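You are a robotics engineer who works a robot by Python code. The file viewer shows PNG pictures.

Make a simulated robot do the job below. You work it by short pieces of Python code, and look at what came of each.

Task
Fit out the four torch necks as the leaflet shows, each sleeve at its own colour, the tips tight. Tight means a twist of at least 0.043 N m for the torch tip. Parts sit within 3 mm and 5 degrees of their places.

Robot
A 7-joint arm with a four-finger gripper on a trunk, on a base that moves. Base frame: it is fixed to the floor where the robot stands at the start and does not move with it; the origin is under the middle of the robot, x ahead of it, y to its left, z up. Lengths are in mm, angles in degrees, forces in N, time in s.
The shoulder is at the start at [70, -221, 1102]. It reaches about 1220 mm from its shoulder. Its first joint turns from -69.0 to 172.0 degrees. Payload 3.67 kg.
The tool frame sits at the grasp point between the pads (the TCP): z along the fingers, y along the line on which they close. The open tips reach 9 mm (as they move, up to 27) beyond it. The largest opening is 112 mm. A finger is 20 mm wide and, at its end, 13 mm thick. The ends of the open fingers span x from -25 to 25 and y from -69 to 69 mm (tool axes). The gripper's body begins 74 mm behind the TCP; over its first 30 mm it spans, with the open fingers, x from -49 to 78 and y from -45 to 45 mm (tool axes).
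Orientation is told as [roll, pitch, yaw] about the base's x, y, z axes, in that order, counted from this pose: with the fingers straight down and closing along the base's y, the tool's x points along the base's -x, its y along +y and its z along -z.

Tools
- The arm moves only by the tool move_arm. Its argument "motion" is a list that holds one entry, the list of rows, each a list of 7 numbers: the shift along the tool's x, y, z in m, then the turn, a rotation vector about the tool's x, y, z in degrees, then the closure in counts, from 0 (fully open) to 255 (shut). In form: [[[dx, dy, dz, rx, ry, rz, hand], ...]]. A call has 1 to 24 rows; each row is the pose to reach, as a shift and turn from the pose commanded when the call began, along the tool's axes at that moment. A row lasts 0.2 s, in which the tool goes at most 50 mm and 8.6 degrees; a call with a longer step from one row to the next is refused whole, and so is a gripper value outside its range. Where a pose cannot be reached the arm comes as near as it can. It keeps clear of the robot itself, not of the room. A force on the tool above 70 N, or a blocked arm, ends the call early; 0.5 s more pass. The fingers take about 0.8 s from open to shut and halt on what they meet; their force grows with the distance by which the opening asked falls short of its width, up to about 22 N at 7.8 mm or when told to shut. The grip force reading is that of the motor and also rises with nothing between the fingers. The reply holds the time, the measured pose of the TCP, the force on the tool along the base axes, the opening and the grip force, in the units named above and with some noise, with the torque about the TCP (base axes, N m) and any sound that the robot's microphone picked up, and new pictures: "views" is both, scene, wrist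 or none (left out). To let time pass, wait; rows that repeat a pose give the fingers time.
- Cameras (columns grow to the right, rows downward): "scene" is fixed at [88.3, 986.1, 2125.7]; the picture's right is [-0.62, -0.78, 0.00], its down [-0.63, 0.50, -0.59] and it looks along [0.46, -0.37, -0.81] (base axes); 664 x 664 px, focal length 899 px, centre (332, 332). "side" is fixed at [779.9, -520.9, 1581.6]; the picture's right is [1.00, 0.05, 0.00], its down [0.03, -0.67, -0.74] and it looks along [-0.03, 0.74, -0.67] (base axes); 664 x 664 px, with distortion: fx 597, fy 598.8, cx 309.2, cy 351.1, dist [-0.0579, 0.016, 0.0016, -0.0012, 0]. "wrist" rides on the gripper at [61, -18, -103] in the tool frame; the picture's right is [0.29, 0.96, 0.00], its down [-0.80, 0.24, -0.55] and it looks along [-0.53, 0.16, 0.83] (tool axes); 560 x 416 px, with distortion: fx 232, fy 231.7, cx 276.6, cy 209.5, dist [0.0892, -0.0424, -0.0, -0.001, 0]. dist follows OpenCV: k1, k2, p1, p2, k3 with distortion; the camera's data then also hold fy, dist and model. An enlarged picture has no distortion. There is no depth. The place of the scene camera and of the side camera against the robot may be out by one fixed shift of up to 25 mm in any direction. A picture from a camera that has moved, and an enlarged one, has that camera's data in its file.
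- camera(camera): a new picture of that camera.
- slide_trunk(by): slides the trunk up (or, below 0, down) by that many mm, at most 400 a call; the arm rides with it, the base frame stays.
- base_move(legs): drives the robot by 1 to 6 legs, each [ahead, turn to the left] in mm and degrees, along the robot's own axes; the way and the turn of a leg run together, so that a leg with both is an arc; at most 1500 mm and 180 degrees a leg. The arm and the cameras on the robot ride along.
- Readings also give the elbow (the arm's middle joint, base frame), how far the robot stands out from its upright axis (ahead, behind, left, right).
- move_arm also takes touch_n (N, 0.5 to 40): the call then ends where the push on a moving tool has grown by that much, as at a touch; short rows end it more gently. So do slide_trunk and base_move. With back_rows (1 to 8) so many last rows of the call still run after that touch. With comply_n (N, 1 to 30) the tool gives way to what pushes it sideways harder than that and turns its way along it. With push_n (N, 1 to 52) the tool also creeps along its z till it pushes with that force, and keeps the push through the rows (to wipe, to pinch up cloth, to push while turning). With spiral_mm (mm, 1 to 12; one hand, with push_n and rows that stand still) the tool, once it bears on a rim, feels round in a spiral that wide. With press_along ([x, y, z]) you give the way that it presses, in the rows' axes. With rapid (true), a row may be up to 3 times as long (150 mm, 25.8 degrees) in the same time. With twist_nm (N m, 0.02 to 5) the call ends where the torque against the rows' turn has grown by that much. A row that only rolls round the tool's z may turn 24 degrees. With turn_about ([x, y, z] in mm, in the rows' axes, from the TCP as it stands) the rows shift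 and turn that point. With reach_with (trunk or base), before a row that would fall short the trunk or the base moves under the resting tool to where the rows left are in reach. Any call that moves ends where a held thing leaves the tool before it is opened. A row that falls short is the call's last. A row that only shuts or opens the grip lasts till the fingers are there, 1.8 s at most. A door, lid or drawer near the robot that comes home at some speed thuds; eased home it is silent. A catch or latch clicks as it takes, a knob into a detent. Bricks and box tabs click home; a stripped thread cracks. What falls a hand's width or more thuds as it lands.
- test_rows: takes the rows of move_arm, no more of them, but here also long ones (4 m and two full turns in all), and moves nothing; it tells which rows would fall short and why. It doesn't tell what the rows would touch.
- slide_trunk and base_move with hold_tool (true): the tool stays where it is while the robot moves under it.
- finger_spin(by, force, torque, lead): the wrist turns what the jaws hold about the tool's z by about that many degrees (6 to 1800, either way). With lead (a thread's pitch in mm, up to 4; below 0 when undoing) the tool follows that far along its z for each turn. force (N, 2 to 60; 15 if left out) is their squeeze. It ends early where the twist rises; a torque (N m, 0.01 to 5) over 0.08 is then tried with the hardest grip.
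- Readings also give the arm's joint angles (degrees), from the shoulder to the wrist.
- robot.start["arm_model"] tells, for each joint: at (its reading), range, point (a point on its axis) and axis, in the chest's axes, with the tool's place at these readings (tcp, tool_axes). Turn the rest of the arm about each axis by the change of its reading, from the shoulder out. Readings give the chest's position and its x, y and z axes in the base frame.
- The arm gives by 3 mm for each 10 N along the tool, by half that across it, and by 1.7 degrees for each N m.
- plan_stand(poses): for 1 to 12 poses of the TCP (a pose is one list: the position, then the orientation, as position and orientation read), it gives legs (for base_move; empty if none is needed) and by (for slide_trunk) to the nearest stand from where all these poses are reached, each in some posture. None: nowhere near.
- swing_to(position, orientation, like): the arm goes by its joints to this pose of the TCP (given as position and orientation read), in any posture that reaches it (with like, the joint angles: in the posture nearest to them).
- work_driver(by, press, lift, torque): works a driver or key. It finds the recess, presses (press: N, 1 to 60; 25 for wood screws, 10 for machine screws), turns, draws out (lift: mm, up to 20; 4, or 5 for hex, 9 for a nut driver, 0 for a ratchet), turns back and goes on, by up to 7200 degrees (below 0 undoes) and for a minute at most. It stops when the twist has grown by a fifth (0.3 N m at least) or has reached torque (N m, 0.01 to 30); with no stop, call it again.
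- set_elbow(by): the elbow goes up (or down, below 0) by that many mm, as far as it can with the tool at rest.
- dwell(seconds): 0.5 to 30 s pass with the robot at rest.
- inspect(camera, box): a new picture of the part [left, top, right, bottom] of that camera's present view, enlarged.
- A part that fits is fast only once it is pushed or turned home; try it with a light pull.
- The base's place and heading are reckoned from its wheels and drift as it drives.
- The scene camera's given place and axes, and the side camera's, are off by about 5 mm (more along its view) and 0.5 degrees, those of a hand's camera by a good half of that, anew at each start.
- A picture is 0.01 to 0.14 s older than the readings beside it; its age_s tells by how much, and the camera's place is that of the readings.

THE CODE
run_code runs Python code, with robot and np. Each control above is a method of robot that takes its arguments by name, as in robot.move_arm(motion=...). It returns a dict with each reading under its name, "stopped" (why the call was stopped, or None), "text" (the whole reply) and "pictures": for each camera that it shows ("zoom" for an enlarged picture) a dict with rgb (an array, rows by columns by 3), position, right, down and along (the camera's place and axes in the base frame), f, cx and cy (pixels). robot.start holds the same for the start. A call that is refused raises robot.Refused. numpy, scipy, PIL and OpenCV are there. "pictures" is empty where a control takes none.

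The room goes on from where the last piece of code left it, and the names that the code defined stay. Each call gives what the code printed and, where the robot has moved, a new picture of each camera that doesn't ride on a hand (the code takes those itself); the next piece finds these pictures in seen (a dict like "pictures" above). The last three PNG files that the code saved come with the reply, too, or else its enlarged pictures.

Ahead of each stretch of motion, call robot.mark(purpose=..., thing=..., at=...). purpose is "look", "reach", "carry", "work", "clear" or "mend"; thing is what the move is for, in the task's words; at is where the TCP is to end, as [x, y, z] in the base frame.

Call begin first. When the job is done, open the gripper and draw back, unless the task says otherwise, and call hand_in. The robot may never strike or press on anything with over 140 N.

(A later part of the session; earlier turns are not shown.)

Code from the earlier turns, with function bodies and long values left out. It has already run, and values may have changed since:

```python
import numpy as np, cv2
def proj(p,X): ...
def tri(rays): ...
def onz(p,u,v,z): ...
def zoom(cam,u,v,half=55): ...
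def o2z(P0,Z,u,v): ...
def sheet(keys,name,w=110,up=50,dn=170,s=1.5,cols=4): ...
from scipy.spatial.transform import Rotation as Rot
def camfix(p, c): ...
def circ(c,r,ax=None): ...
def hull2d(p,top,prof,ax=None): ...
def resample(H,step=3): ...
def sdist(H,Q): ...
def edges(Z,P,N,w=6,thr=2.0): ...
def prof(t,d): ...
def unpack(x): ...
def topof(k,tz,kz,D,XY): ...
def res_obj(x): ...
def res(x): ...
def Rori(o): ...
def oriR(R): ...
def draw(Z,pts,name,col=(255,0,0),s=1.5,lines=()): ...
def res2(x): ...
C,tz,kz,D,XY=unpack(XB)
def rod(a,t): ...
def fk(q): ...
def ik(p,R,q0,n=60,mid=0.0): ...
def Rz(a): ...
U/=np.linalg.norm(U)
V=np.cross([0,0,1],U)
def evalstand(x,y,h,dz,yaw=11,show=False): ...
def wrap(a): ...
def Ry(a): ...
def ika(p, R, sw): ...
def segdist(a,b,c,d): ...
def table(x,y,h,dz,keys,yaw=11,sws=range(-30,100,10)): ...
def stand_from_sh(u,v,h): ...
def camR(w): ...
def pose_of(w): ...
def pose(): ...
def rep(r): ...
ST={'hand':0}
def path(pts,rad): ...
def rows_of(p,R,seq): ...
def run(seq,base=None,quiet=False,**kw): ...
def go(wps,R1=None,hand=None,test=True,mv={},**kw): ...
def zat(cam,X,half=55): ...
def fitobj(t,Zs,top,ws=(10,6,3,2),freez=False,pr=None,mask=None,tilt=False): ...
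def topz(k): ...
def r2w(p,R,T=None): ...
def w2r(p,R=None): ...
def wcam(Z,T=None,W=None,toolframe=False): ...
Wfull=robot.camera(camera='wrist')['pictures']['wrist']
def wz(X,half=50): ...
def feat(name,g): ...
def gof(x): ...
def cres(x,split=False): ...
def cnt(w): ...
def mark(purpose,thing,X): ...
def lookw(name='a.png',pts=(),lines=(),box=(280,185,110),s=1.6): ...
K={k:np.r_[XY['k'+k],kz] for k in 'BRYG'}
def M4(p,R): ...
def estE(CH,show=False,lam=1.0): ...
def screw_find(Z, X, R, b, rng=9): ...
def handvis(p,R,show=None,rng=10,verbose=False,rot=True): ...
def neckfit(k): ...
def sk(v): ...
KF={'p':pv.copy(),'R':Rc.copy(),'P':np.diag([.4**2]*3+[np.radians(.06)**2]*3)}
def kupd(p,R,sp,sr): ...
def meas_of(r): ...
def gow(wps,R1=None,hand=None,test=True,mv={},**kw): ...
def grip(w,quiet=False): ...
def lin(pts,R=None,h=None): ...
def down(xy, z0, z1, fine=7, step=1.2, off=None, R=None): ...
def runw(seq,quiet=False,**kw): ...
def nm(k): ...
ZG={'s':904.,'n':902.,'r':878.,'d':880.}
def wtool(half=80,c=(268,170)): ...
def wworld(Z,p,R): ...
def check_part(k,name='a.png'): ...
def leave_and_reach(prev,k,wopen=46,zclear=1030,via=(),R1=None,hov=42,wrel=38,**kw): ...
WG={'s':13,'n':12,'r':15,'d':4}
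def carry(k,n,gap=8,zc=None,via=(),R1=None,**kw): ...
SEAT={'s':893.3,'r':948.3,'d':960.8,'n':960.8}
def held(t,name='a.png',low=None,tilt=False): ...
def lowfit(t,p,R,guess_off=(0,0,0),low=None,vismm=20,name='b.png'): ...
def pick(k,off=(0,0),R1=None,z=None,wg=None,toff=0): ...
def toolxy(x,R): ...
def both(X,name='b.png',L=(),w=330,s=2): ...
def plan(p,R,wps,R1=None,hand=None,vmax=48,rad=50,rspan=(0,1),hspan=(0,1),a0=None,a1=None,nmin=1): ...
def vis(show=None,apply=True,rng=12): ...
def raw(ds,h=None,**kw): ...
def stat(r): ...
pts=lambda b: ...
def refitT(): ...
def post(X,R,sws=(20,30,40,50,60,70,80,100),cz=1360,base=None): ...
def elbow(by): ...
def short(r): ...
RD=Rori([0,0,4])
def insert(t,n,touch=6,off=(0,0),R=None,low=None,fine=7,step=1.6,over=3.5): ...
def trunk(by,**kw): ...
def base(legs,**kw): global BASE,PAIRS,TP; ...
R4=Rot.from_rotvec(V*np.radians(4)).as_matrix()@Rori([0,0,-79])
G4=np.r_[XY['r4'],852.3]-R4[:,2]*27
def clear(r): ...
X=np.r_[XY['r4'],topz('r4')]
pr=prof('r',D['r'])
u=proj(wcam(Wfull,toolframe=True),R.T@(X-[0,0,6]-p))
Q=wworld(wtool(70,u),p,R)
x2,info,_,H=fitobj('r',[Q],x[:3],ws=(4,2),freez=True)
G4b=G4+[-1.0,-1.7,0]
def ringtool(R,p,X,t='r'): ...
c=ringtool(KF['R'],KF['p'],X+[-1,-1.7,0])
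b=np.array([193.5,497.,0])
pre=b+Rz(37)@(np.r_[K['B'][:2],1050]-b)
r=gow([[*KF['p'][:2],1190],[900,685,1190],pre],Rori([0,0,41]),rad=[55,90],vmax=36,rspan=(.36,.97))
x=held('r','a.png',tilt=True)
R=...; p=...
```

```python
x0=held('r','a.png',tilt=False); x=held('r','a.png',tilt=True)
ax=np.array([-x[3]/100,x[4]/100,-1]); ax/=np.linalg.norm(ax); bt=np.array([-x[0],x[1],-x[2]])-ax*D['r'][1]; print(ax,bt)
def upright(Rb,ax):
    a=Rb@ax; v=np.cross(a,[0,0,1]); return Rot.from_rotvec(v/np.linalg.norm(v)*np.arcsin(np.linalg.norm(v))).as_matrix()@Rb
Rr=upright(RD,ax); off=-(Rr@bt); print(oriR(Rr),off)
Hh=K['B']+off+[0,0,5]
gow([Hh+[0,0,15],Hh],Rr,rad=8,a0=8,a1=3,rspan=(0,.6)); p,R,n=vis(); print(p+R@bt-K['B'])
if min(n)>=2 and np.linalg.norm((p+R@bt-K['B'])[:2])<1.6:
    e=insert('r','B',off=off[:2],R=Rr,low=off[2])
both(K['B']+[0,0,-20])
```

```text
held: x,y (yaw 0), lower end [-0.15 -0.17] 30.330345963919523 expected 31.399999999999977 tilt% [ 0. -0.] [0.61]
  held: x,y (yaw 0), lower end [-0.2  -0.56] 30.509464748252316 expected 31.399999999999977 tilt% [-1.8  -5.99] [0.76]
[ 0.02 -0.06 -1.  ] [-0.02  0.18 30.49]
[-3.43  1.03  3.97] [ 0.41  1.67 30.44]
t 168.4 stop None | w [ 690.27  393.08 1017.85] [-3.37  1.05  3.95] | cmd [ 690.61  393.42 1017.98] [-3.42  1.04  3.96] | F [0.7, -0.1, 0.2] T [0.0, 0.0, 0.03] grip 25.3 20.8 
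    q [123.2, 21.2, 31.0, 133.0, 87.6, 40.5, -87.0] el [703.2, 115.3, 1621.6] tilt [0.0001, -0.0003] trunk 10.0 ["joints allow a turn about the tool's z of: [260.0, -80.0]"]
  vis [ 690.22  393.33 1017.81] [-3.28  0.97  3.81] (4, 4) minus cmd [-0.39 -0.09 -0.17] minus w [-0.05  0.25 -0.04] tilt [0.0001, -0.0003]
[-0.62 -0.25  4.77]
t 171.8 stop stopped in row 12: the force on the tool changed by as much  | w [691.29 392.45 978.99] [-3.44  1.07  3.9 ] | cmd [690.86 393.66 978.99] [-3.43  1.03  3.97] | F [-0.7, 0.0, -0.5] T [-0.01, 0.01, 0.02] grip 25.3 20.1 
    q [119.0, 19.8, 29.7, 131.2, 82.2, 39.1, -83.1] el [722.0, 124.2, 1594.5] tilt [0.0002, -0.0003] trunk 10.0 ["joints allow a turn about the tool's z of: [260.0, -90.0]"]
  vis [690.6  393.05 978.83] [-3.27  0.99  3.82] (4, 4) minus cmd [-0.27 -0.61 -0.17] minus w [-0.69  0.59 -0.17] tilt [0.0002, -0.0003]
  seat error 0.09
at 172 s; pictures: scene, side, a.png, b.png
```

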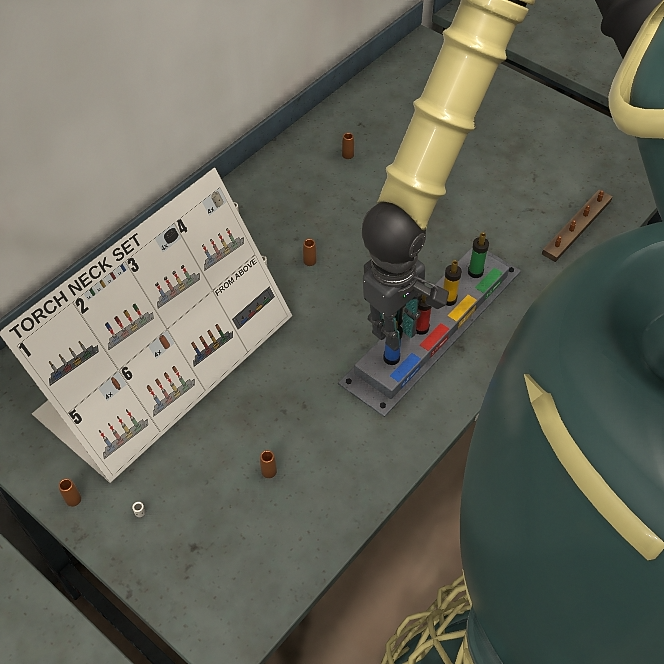

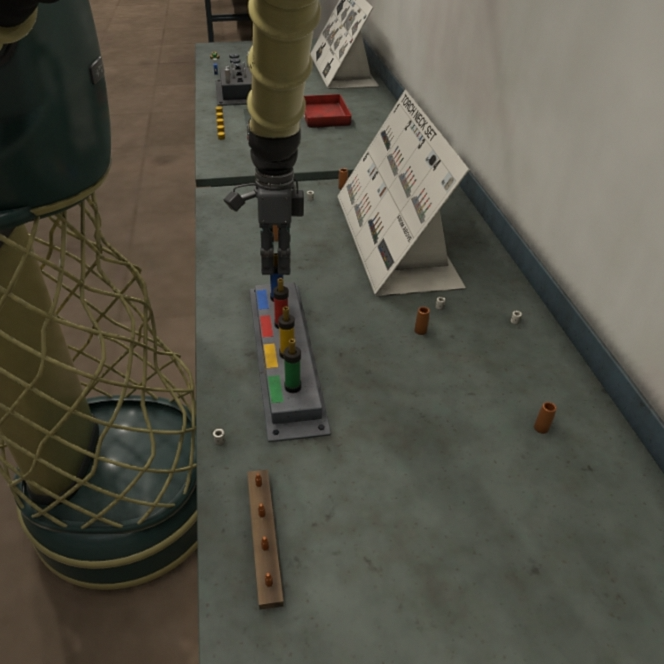

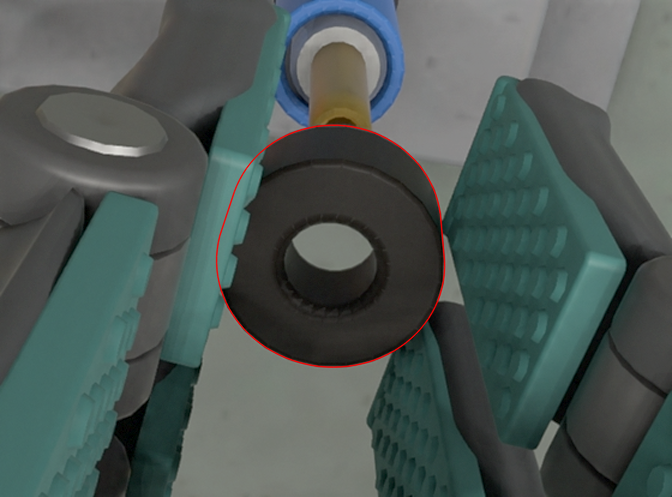

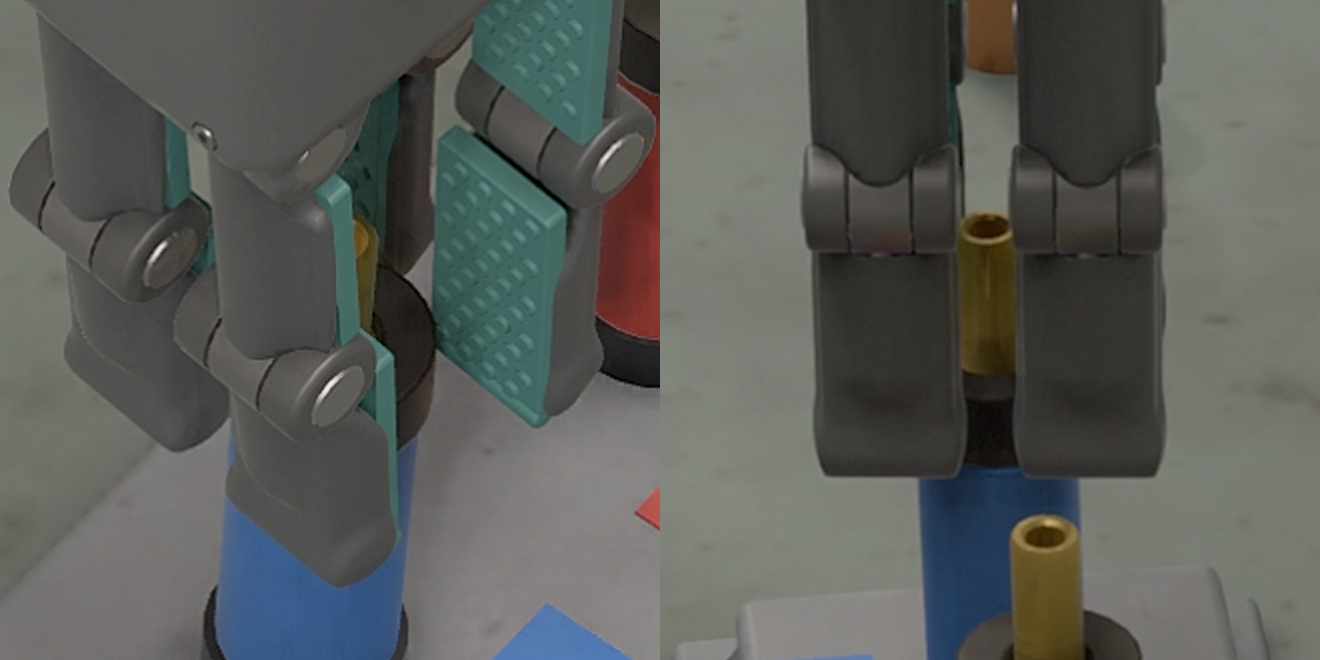

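```python
r=leave_and_reach('black insulating ring','d2',zclear=1015,hov=45,wopen=38,wrel=40,vmax=42,rspan=(.1,.7)); check_part('d2')
```

```text
t 177.0 stop None | w [731.85 856.43 912.47] [-0.16  0.08  4.36] | cmd [732.57 856.32 913.02] [-0.05  0.02  4.17] | F [0.1, -0.2, 0.5] T [0.03, 0.0, -0.02] grip 38.3 0.0 
    q [94.8, -14.9, 57.2, 86.1, 98.2, 56.8, -85.8] el [759.1, 453.8, 1400.0] tilt [0.0004, -0.0001] trunk 10.0 ["joints allow a turn about the tool's z of: [260.0, -80.0]"]
  vis [733.43 856.62 913.2 ] [-0.03  0.02  4.17] (0, 4) minus cmd [0.86 0.3  0.18] minus w [1.58 0.19 0.73] tilt [0.0004, -0.0001]
  wrist sees d2 off by [-1.2  -0.74] [0.93]
at 177 s; pictures: scene, side, a.png
```

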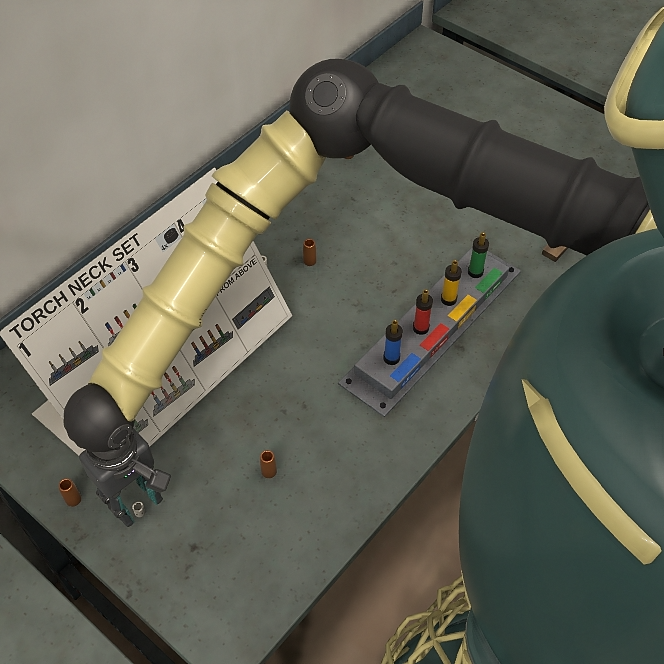

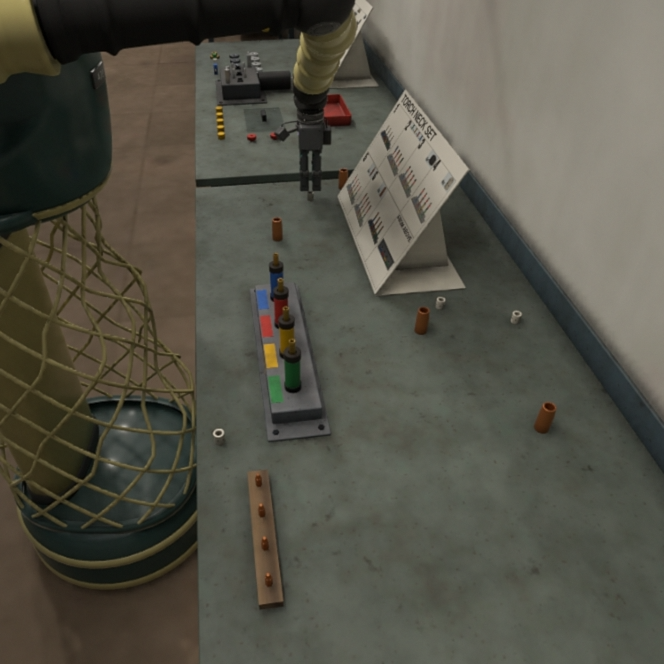

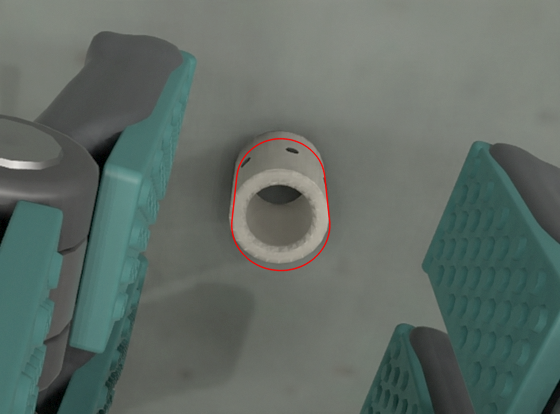

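```python
def pick(k,off=(0,0),R1=None,z=None,wg=None,G=None,thr=.6):
    t=k[0]; R1=RD if R1 is None else R1; G=np.r_[XY[k]+off,ZG[t] if z is None else z] if G is None else G; wg=WG[t] if wg is None else wg
    seq=plan(KF['p'],KF['R'],[G+[0,0,min(25,(KF['p'][2]-G[2])*.6)],G],R1,hand=cnt(wg+24),a0=10,a1=4,rad=10,rspan=(0,.5),hspan=(.4,1))
    r=runw(seq,quiet=True); p,R,n=vis(apply=False); ok=min(n)>=2; ST['grasp_z']=(p[2] if ok else (KF['p'][2]+ST['w'][0][2])/2)
    X=np.r_[XY[k],topz(k)]; pp=p if ok else KF['p']
    u=proj(wcam(Wfull,toolframe=True),KF['R'].T@(X-[0,0,D[t][1]/2]-pp)); Q=wworld(wtool(70,u),pp,KF['R']); x,info,_,H=fitobj(t,[Q],X,ws=(10,6,3,2),freez=True)
    c=KF['R'].T@(x[:3]-[0,0,5]-pp); print('  part in tool',c,info)
    if info[0]<.5 or np.abs(c[:2]).max()>4: draw(Q,[],'a.png',s=1,lines=H); raise RuntimeError('check the part')
    if abs(c[0])>thr:
        e=KF['R']@np.r_[c[:2],0]; e[2]=0; print('  centring by',e); q=KF['p']+e
        return runw([(q,KF['R'],cnt(wg+17)),(q,KF['R'],cnt(wg))])
    return grip(wg)
KF['p']+=[.8,.5,0]
pick('d2')
carry('d2','B',gap=5,vmax=42); p,R,n=vis(); x=held('d','a.png',tilt=True); x0=held('d','a.png')
print(p[:2]+toolxy(x0,R)-K['B'][:2])
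```

```text
vis [734.35 855.77 879.86] [0.01 0.03 4.02] (0, 4) minus cmd [ 0.26 -0.25 -0.05] minus w [ 0.74  0.09 -0.02] tilt [0.0002, 0.0]
  part in tool [ 0.57  0.47 14.9 ] [0.85]
t 179.9 stop None | w [733.81 855.64 879.72] [-0.21  0.02  4.1 ] | cmd [734.   855.92 879.82] [-0.04  0.01  4.04] | F [-0.2, -0.7, 0.2] T [0.01, 0.03, 0.02] grip 12.4 15.8 
    q [92.2, -15.5, 55.3, 84.1, 96.8, 55.5, -85.8] el [760.2, 455.6, 1372.0] tilt [0.0002, 0.0] trunk 18.0 ['mean force: [-0.01, 0.29, 0.22]', "joints allow a turn about the tool's z of: [260.0, -80.0]"]
t 184.7 stop None | w [ 688.74  391.04 1019.08] [-0.14  0.1   4.02] | cmd [ 689.64  391.6  1019.05] [-0.01  0.    3.98] | F [0.1, 0.6, -0.2] T [0.0, -0.02, -0.01] grip 12.4 15.8 
    q [114.4, 35.3, 43.0, 134.3, 82.3, 53.7, -89.5] el [684.1, 7.0, 1530.2] tilt [0.0001, -0.0002] trunk 18.0 ["joints allow a turn about the tool's z of: [260.0, -80.0]"]
  vis [ 689.36  391.23 1019.21] [0.08 0.05 3.85] (4, 4) minus cmd [-0.28 -0.37  0.16] minus w [0.63 0.18 0.13] tilt [0.0001, -0.0002]
  held: x,y (yaw 0), lower end [-0.64 -0.27] 30.062852753835415 expected 31.383653608823806 tilt% [0.43 0.81] [0.62]
  held: x,y (yaw 0), lower end [-0.83 -0.4 ] 29.75382907612698 expected 31.383653608823806 tilt% [-0.  0.] [0.62]
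[-1.89 -1.21]
at 185 s; pictures: scene, side, a.png
```

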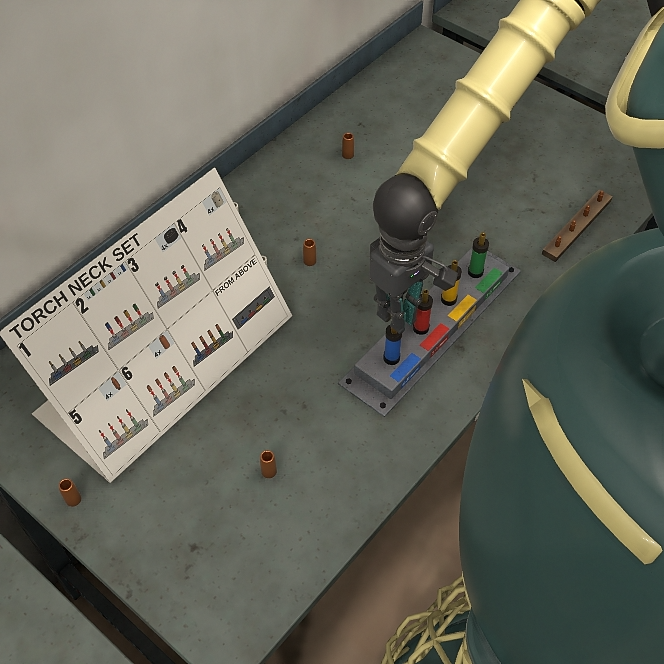

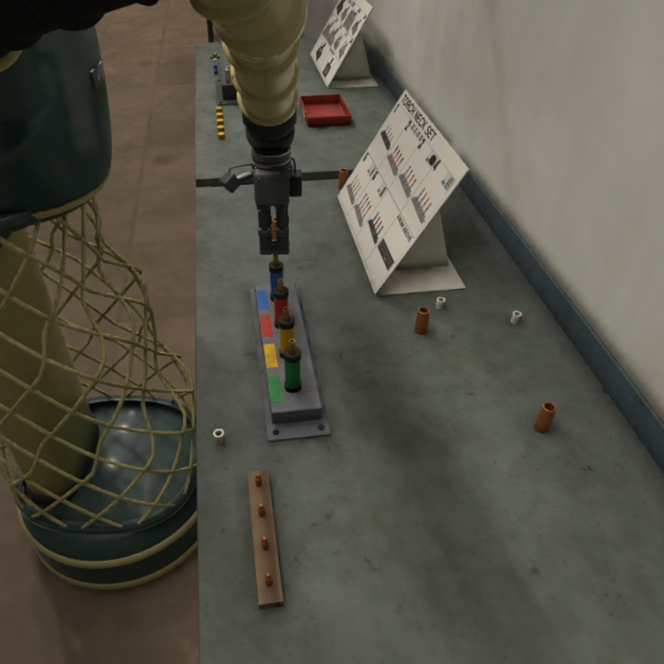

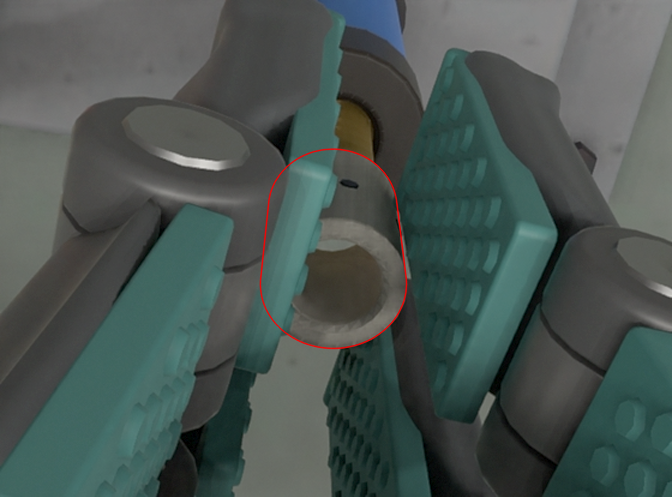

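```python
def held(t,name='a.png',low=None,tilt=False,freez=True):
    low=low or ST['grasp_z']-tz; h=D[t][1]
    Q=wtool(70,proj(wcam(Wfull,toolframe=True),[0,0,low-h/2])); Qw=wworld(Q,np.zeros(3),np.diag([-1.,1,-1]))
    X=np.array([0,0,-low+h]); x,info,_,H=fitobj(t,[Qw],X,ws=(8,5,3,2),freez=freez,tilt=tilt)
    draw(Qw,[],name,s=1.2,lines=H); print('  held: x,y (yaw 0), lower end',x[:2],h-x[2],'expected',low,'tilt%',x[3:],info); return x
x=held('d',freez=False)
e=insert('d','B')
both(K['B']+[0,0,-10])
```

```text
held: x,y (yaw 0), lower end [0.1  0.01] 31.383389237408856 expected 31.383653608823806 tilt% [0. 0.] [0.54]
t 188.0 stop stopped in row 12: the force on the tool changed by as much  | w [691.33 391.61 991.13] [0.07 0.12 4.05] | cmd [690.45 391.99 991.13] [0. 0. 4.] | F [-1.5, 1.1, 1.6] T [0.06, 0.02, -0.04] grip 12.4 14.9 
    q [111.8, 34.3, 41.9, 132.9, 79.2, 52.2, -88.1] el [692.9, 13.2, 1514.5] tilt [0.0, -0.0003] trunk 18.0 ["joints allow a turn about the tool's z of: [260.0, -260.0]"]
  vis [690.96 391.73 991.28] [0.15 0.04 3.84] (4, 4) minus cmd [ 0.51 -0.26  0.15] minus w [-0.37  0.12  0.15] tilt [0.0, -0.0003]
  seat error -0.91
at 188 s; pictures: scene, side, a.png, b.png
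```

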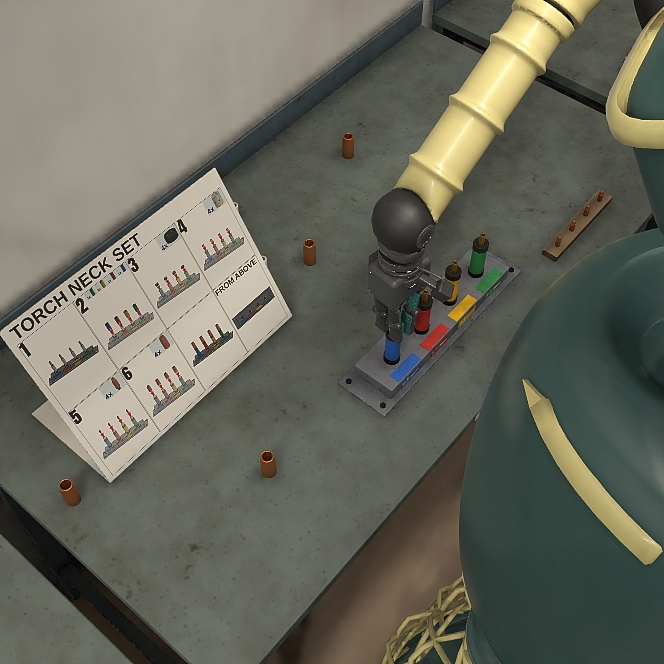

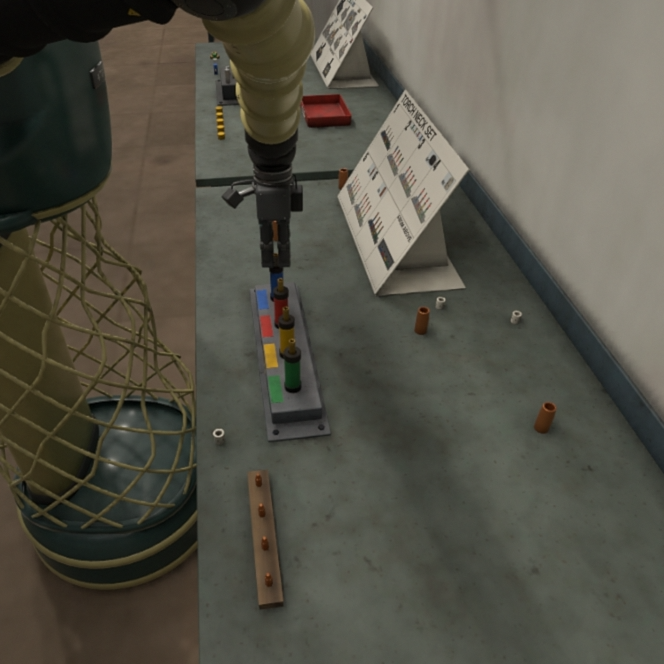

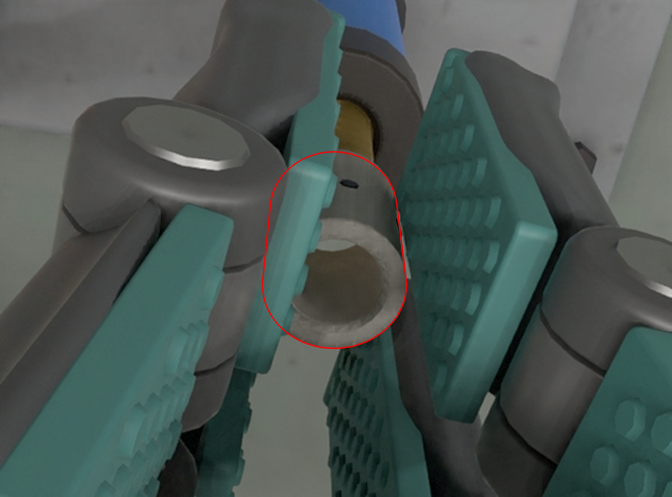

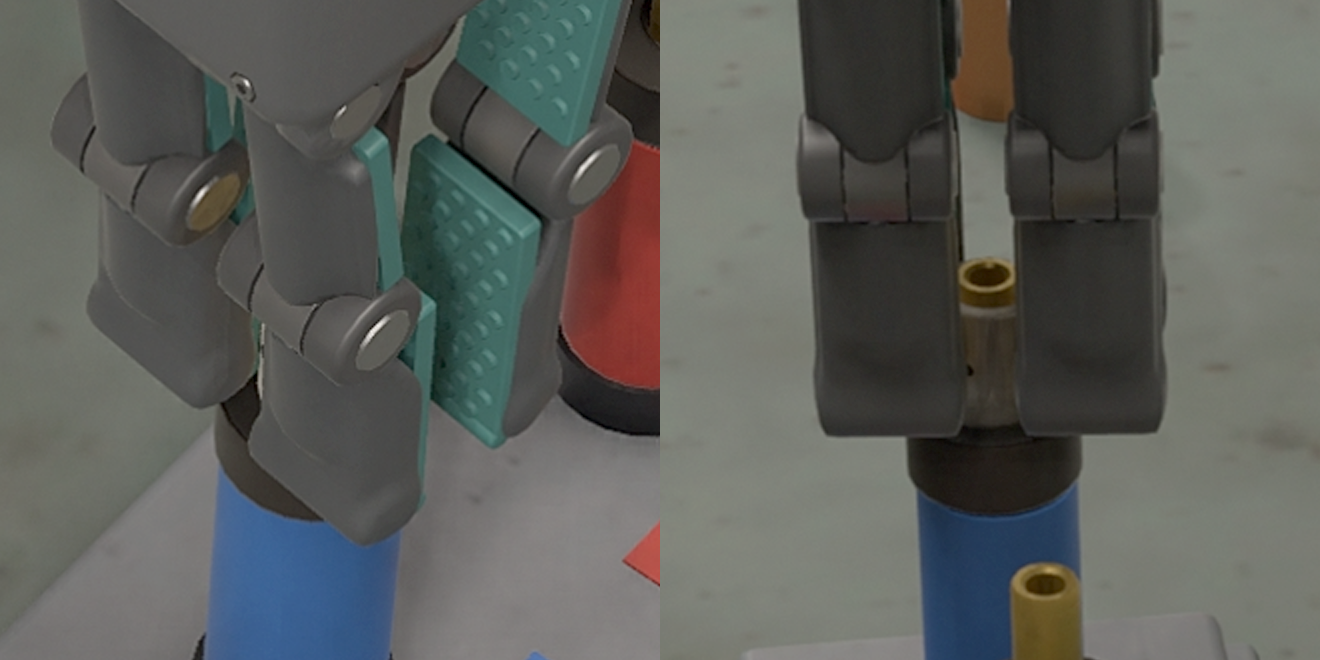

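```python
RL=Rot.from_rotvec(U*np.radians(5)).as_matrix()@Rori([0,0,10.8]); print(RL[:,2],V)
G3=np.r_[XY['d3'],853.6]-RL[:,2]*27; print(G3)
p=KF['p'].copy(); mark('clear','white diffuser',np.r_[p[:2],1020]); grip(30,quiet=True)
mark('reach','white diffuser',G3)
r=gow([[*p[:2],1040],np.r_[(G3-V*45)[:2],1030],np.r_[(G3-V*20)[:2],950],np.r_[(G3-V*3)[:2],914]],RL,hand=cnt(36),rad=[22,80,20],vmax=36,rspan=(.1,.7)); clear(r)
check_part('d3')
draw(zat('side',np.r_[XY['d3'],1000],90),[],'b.png',s=1.3)
```

```text
[-0.02  0.09 -1.  ] [-0.19  0.98  0.  ]
[1009.53  422.26  880.5 ]
t 192.8 stop None | w [1010.1   419.51  913.28] [ 5.06 -0.12 10.91] | cmd [1010.1   419.42  913.67] [ 5.01 -0.   10.81] | F [0.5, -0.4, -0.2] T [0.0, 0.02, 0.02] grip 36.0 0.1 
    q [95.8, 25.2, 51.8, 83.7, 105.3, 51.9, -138.7] el [753.2, 91.8, 1401.9] tilt [0.0003, -0.0003] trunk 18.0 ["joints allow a turn about the tool's z of: [340.0, -30.0]"]
  forearm axis to leaflet edge 84 wrist u 1071 wrist z 1133 chest z 1375.3
  vis [1010.38  418.41  913.72] [ 5.06 -0.1  10.73] (3, 4) minus cmd [ 0.28 -1.01  0.05] minus w [ 0.28 -1.1   0.45] tilt [0.0003, -0.0003]
  wrist sees d3 off by [-0.82 -0.94] [0.92]
at 193 s; pictures: scene, side, a.png, b.png
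```

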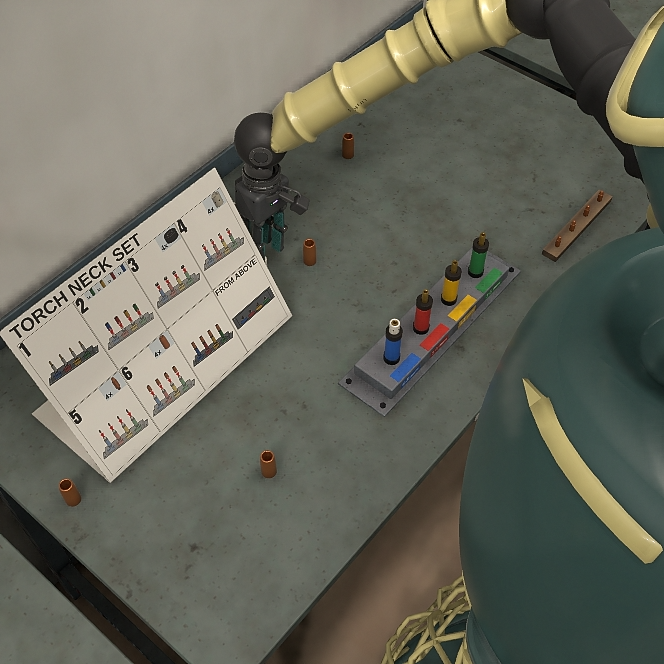

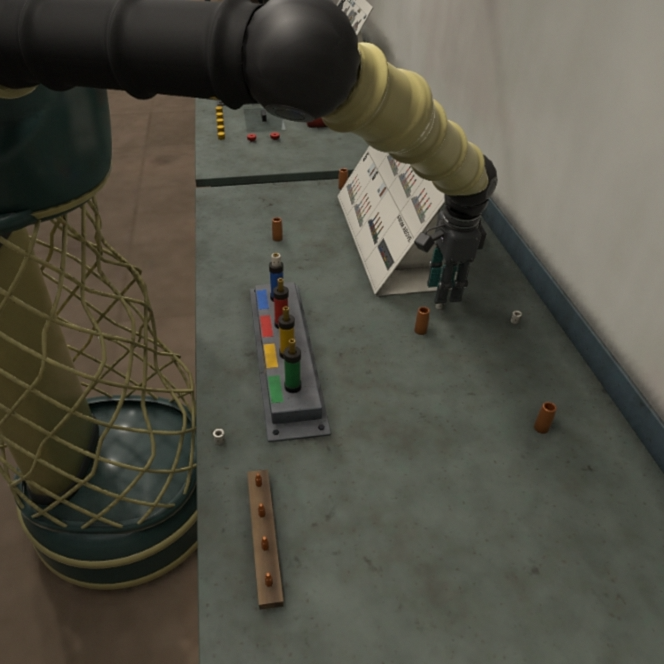

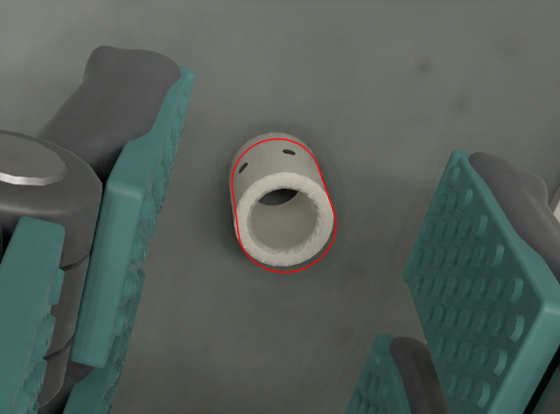

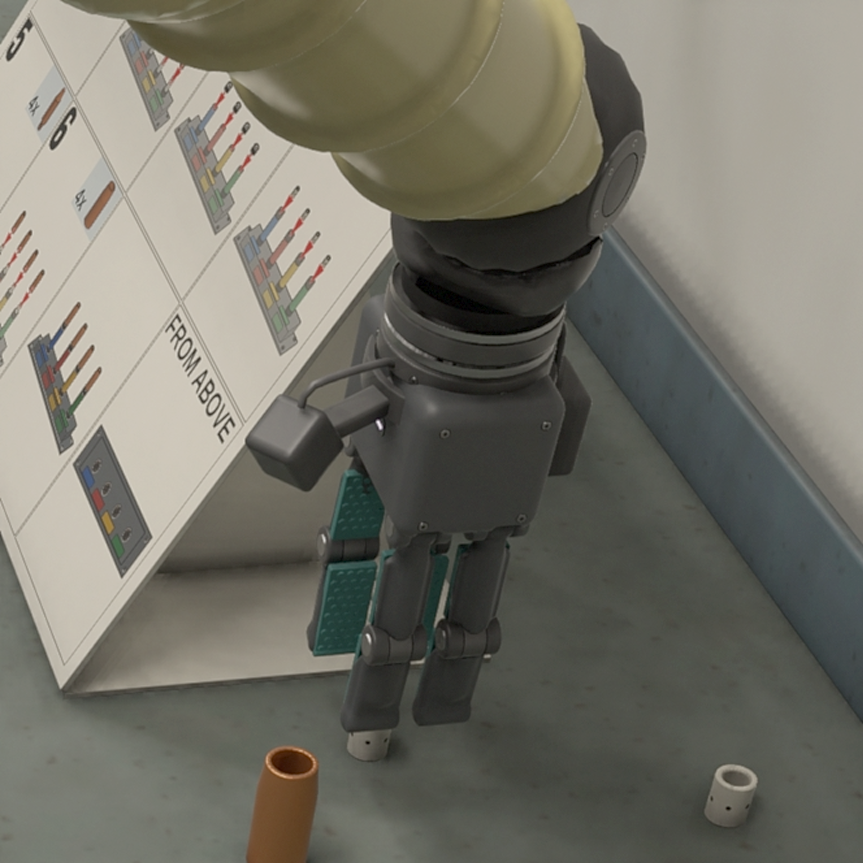

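```python
pick('d3',R1=RL,G=G3+[-.5,-.2,0])
low=ST['grasp_z']-tz; Hh=K['R']+[0,0,low+6]
mark('carry','white diffuser',np.r_[K['R'][:2],SEAT['d']+low])
gow([np.r_[(G3-V*3)[:2],925],np.r_[(G3-V*35)[:2],975],[900,345,1055],[*Hh[:2],1055],Hh],RD,rad=[20,40,70,25],vmax=38,rspan=(.4,.85))
p,R,n=vis(); x=held('d','a.png',tilt=True,freez=False); x0=held('d','b.png',freez=False)
both(K['R']+[0,0,12],'c.png')
```

```text
vis [1009.27  421.69  879.87] [ 5.04 -0.02 10.76] (3, 4) minus cmd [ 0.38 -0.15 -0.55] minus w [ 0.89  0.67 -0.33] tilt [0.0002, -0.0004]
  part in tool [ 0.35  0.48 15.77] [0.87]
t 194.9 stop None | w [1008.78  421.02  879.86] [ 5.12  0.03 10.88] | cmd [1008.87  421.7   880.3 ] [ 5.01  0.01 10.79] | F [-0.5, 0.4, -0.5] T [0.02, 0.02, -0.02] grip 12.5 17.6 
    q [93.1, 24.1, 51.6, 81.6, 104.5, 50.5, -139.1] el [756.3, 99.9, 1378.3] tilt [0.0003, -0.0003] trunk 18.0 ['mean force: [0.34, -0.18, 0.02]', "joints allow a turn about the tool's z of: [340.0, -30.0]"]
t 198.8 stop None | w [ 706.45  313.35 1020.49] [-0.11  0.06  3.82] | cmd [ 705.8   313.3  1020.18] [-0.01  0.01  3.99] | F [-0.6, -0.1, -0.4] T [0.0, -0.01, 0.03] grip 12.5 17.3 
    q [118.3, 45.1, 38.0, 134.0, 83.2, 54.6, -100.5] el [623.6, -68.7, 1525.2] tilt [0.0003, -0.0004] trunk 18.0 ["joints allow a turn about the tool's z of: [270.0, -70.0]"]
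  vis [ 706.47  313.97 1019.72] [0.09 0.07 3.76] (4, 4) minus cmd [ 0.67  0.67 -0.46] minus w [ 0.01  0.62 -0.78] tilt [0.0003, -0.0004]
  held: x,y (yaw 0), lower end [0.46 0.45] 31.367394548132054 expected 31.367482979860597 tilt% [3.16 3.41] [0.61]
  held: x,y (yaw 0), lower end [0.27 0.34] 31.367365819912248 expected 31.367482979860597 tilt% [0. 0.] [0.47]
at 199 s; pictures: scene, side, a.png, b.png, c.png
```

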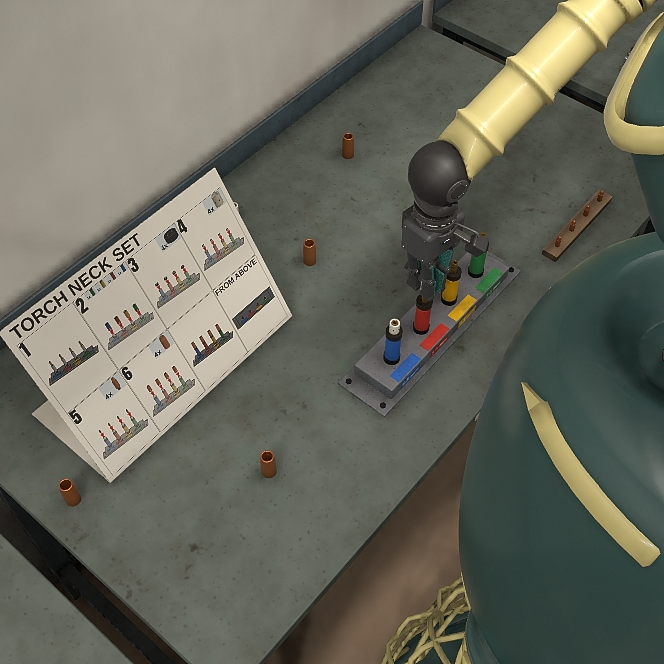

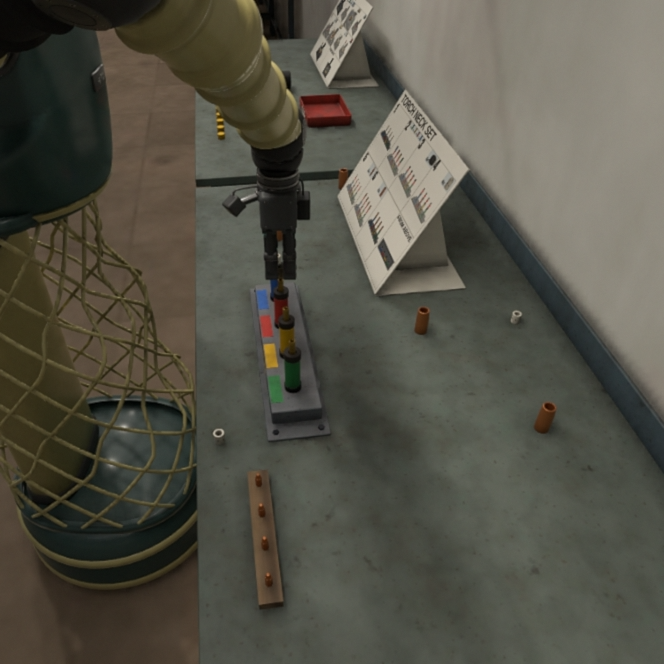

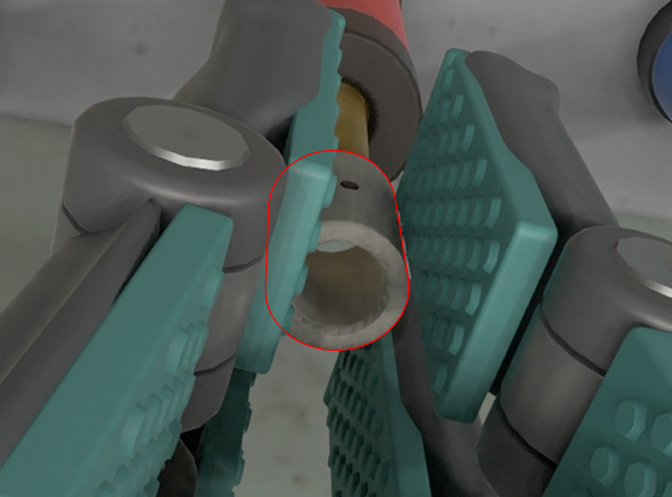

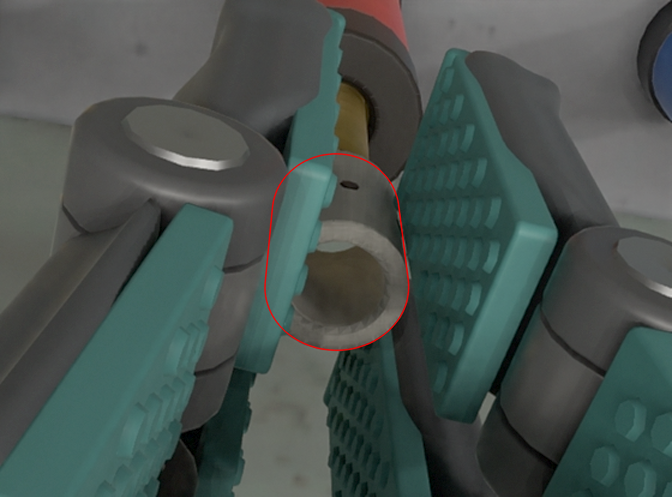

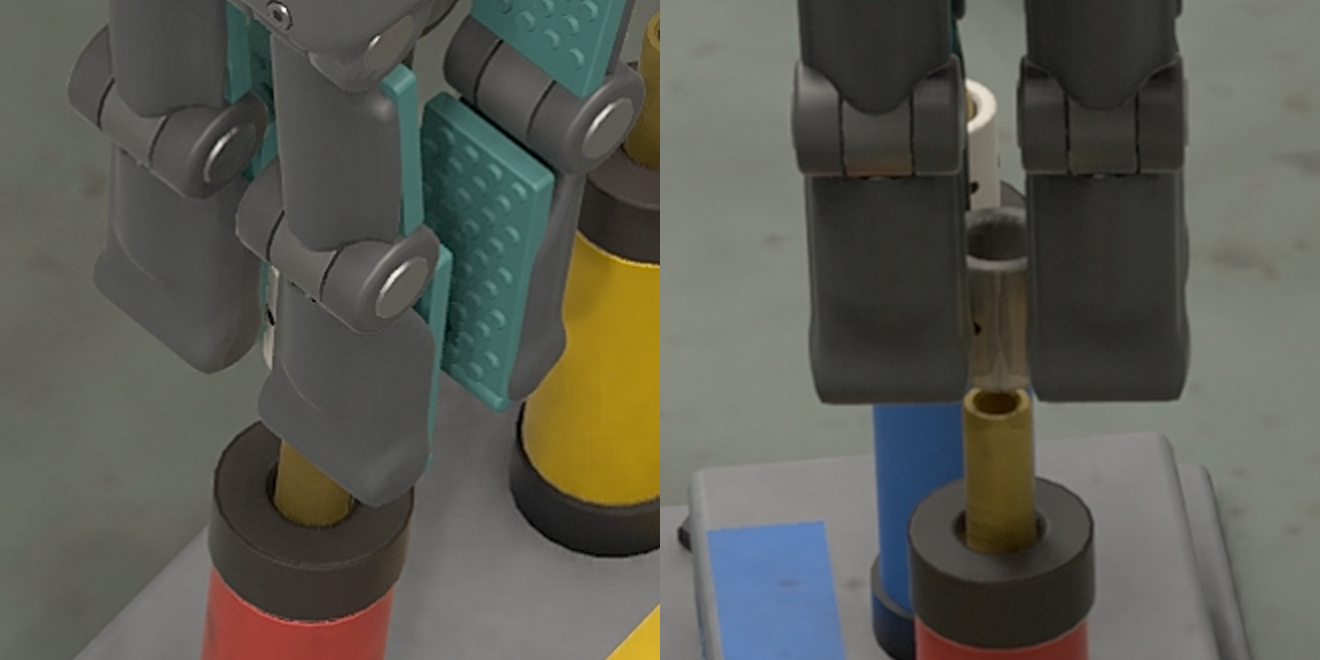

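```python
ax=np.array([0,.017,-1]); ax/=np.linalg.norm(ax); bt=np.array([0,-.05,low]); Rr=upright(RD,ax); off=-(Rr@bt)
e=insert('d','R',off=off[:2],R=Rr)
if abs(e)<1.8:
    p=KF['p'].copy(); mark('clear','white diffuser',np.r_[p[:2],1020]); grip(30,quiet=True)
    mark('reach','white diffuser',np.r_[XY['d4'],880])
    r=gow([[*p[:2],1040],[900,290,1020],[1085,350,935]],RD,hand=cnt(36),rad=[22,120],vmax=34); clear(r)
```

```text
t 201.7 stop None | w [704.58 312.58 989.78] [1.2  0.08 3.92] | cmd [705.48 312.75 988.65] [0.98 0.   4.  ] | F [0.0, 0.5, 5.1] T [0.0, -0.04, 0.0] grip 12.5 17.2 
    q [115.4, 45.0, 36.9, 133.0, 79.7, 51.9, -99.6] el [633.6, -67.6, 1507.2] tilt [-0.0001, -0.0003] trunk 23.0 ["joints allow a turn about the tool's z of: [270.0, -70.0]"]
  vis [705.35 312.5  990.58] [1.15 0.04 3.8 ] (4, 4) minus cmd [-0.13 -0.25  1.94] minus w [ 0.77 -0.08  0.8 ] tilt [-0.0001, -0.0003]
  seat error -1.58
t 206.6 stop None | w [1085.13  349.19  933.6 ] [0.2  0.27 3.75] | cmd [1085.03  349.66  934.43] [0.01 0.02 3.98] | F [0.0, 0.0, -0.4] T [0.01, 0.01, -0.02] grip 35.2 0.0 
    q [96.5, 24.6, 50.9, 72.7, 109.2, 58.0, -142.1] el [758.1, 92.8, 1402.7] tilt [0.0002, -0.0005] trunk 23.0 ["joints allow a turn about the tool's z of: [340.0, -30.0]"]
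  forearm axis to leaflet edge 149 wrist u 1131 wrist z 1154 chest z 1369.2
at 207 s; pictures: scene, side, 453_zoom.png, 454_zoom.png
```

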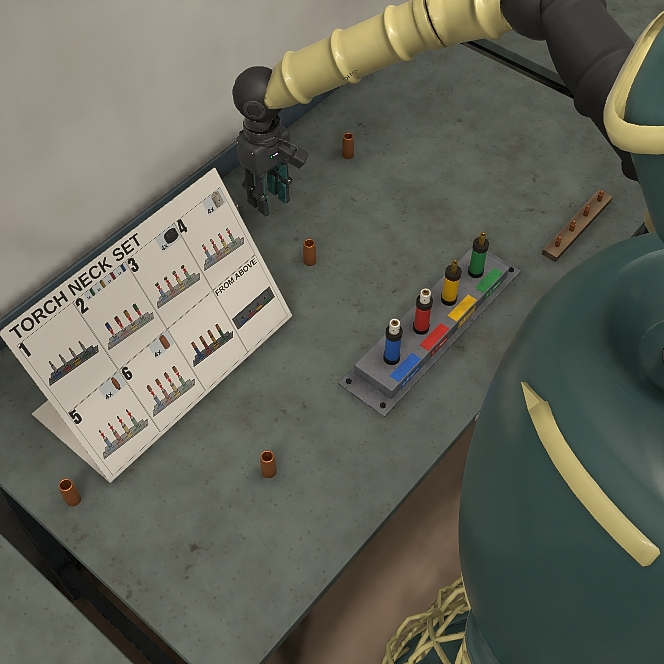

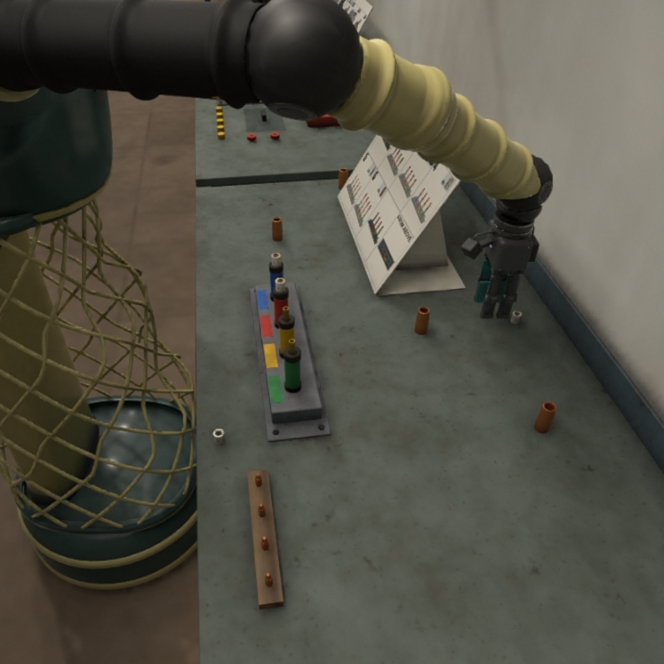

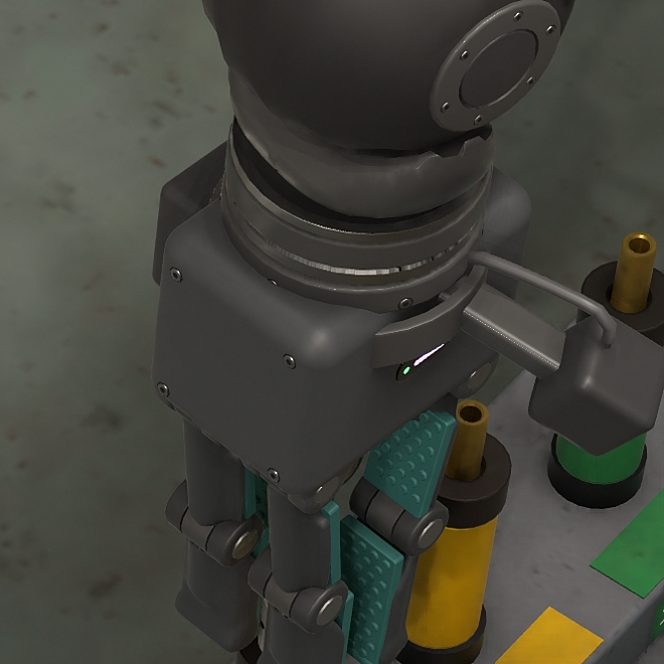

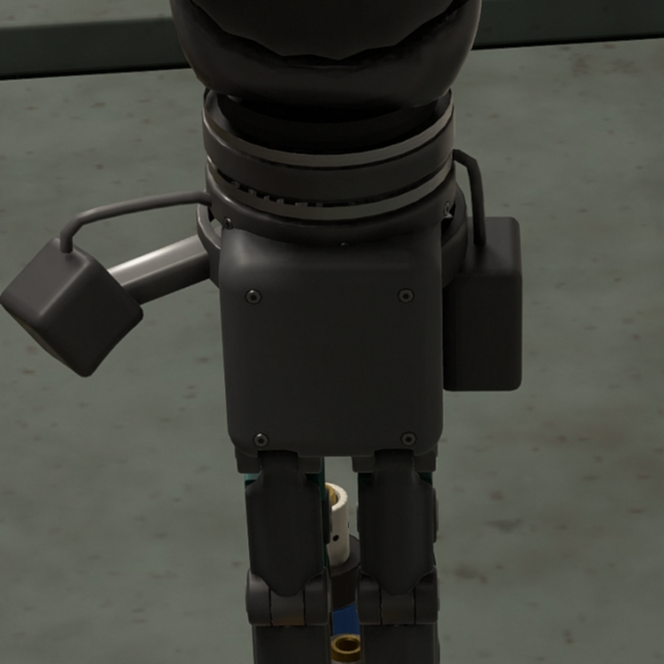

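```python
SEAT['d']=SEAT['n']=959.9
r=gow([[*XY['d4'],925],[*XY['d4'],908]],RD,rad=16,a0=5,a1=3,vmax=14); clear(r); o,q_=check_part('d4')
```

```text
t 209.1 stop None | w [1150.7   386.55  907.71] [0.17 0.24 3.8 ] | cmd [1150.67  387.08  907.88] [0.01 0.01 3.98] | F [-0.5, 0.1, -0.3] T [0.03, 0.03, -0.03] grip 35.2 0.1 
    q [89.7, 16.1, 54.6, 54.4, 112.5, 61.8, -149.9] el [777.4, 170.0, 1346.0] tilt [0.0002, -0.0003] trunk 23.0 ["joints allow a turn about the tool's z of: [340.0, -20.0]"]
  forearm axis to leaflet edge 150 wrist u 1203 wrist z 1129 chest z 1369.2
  vis [1150.87  386.91  907.12] [0.13 0.04 3.91] (3, 4) minus cmd [ 0.2  -0.16 -0.75] minus w [ 0.17  0.36 -0.58] tilt [0.0002, -0.0003]
  wrist sees d4 off by [-0.32 -0.64] [0.97]
at 209 s; pictures: scene, side, a.png
```

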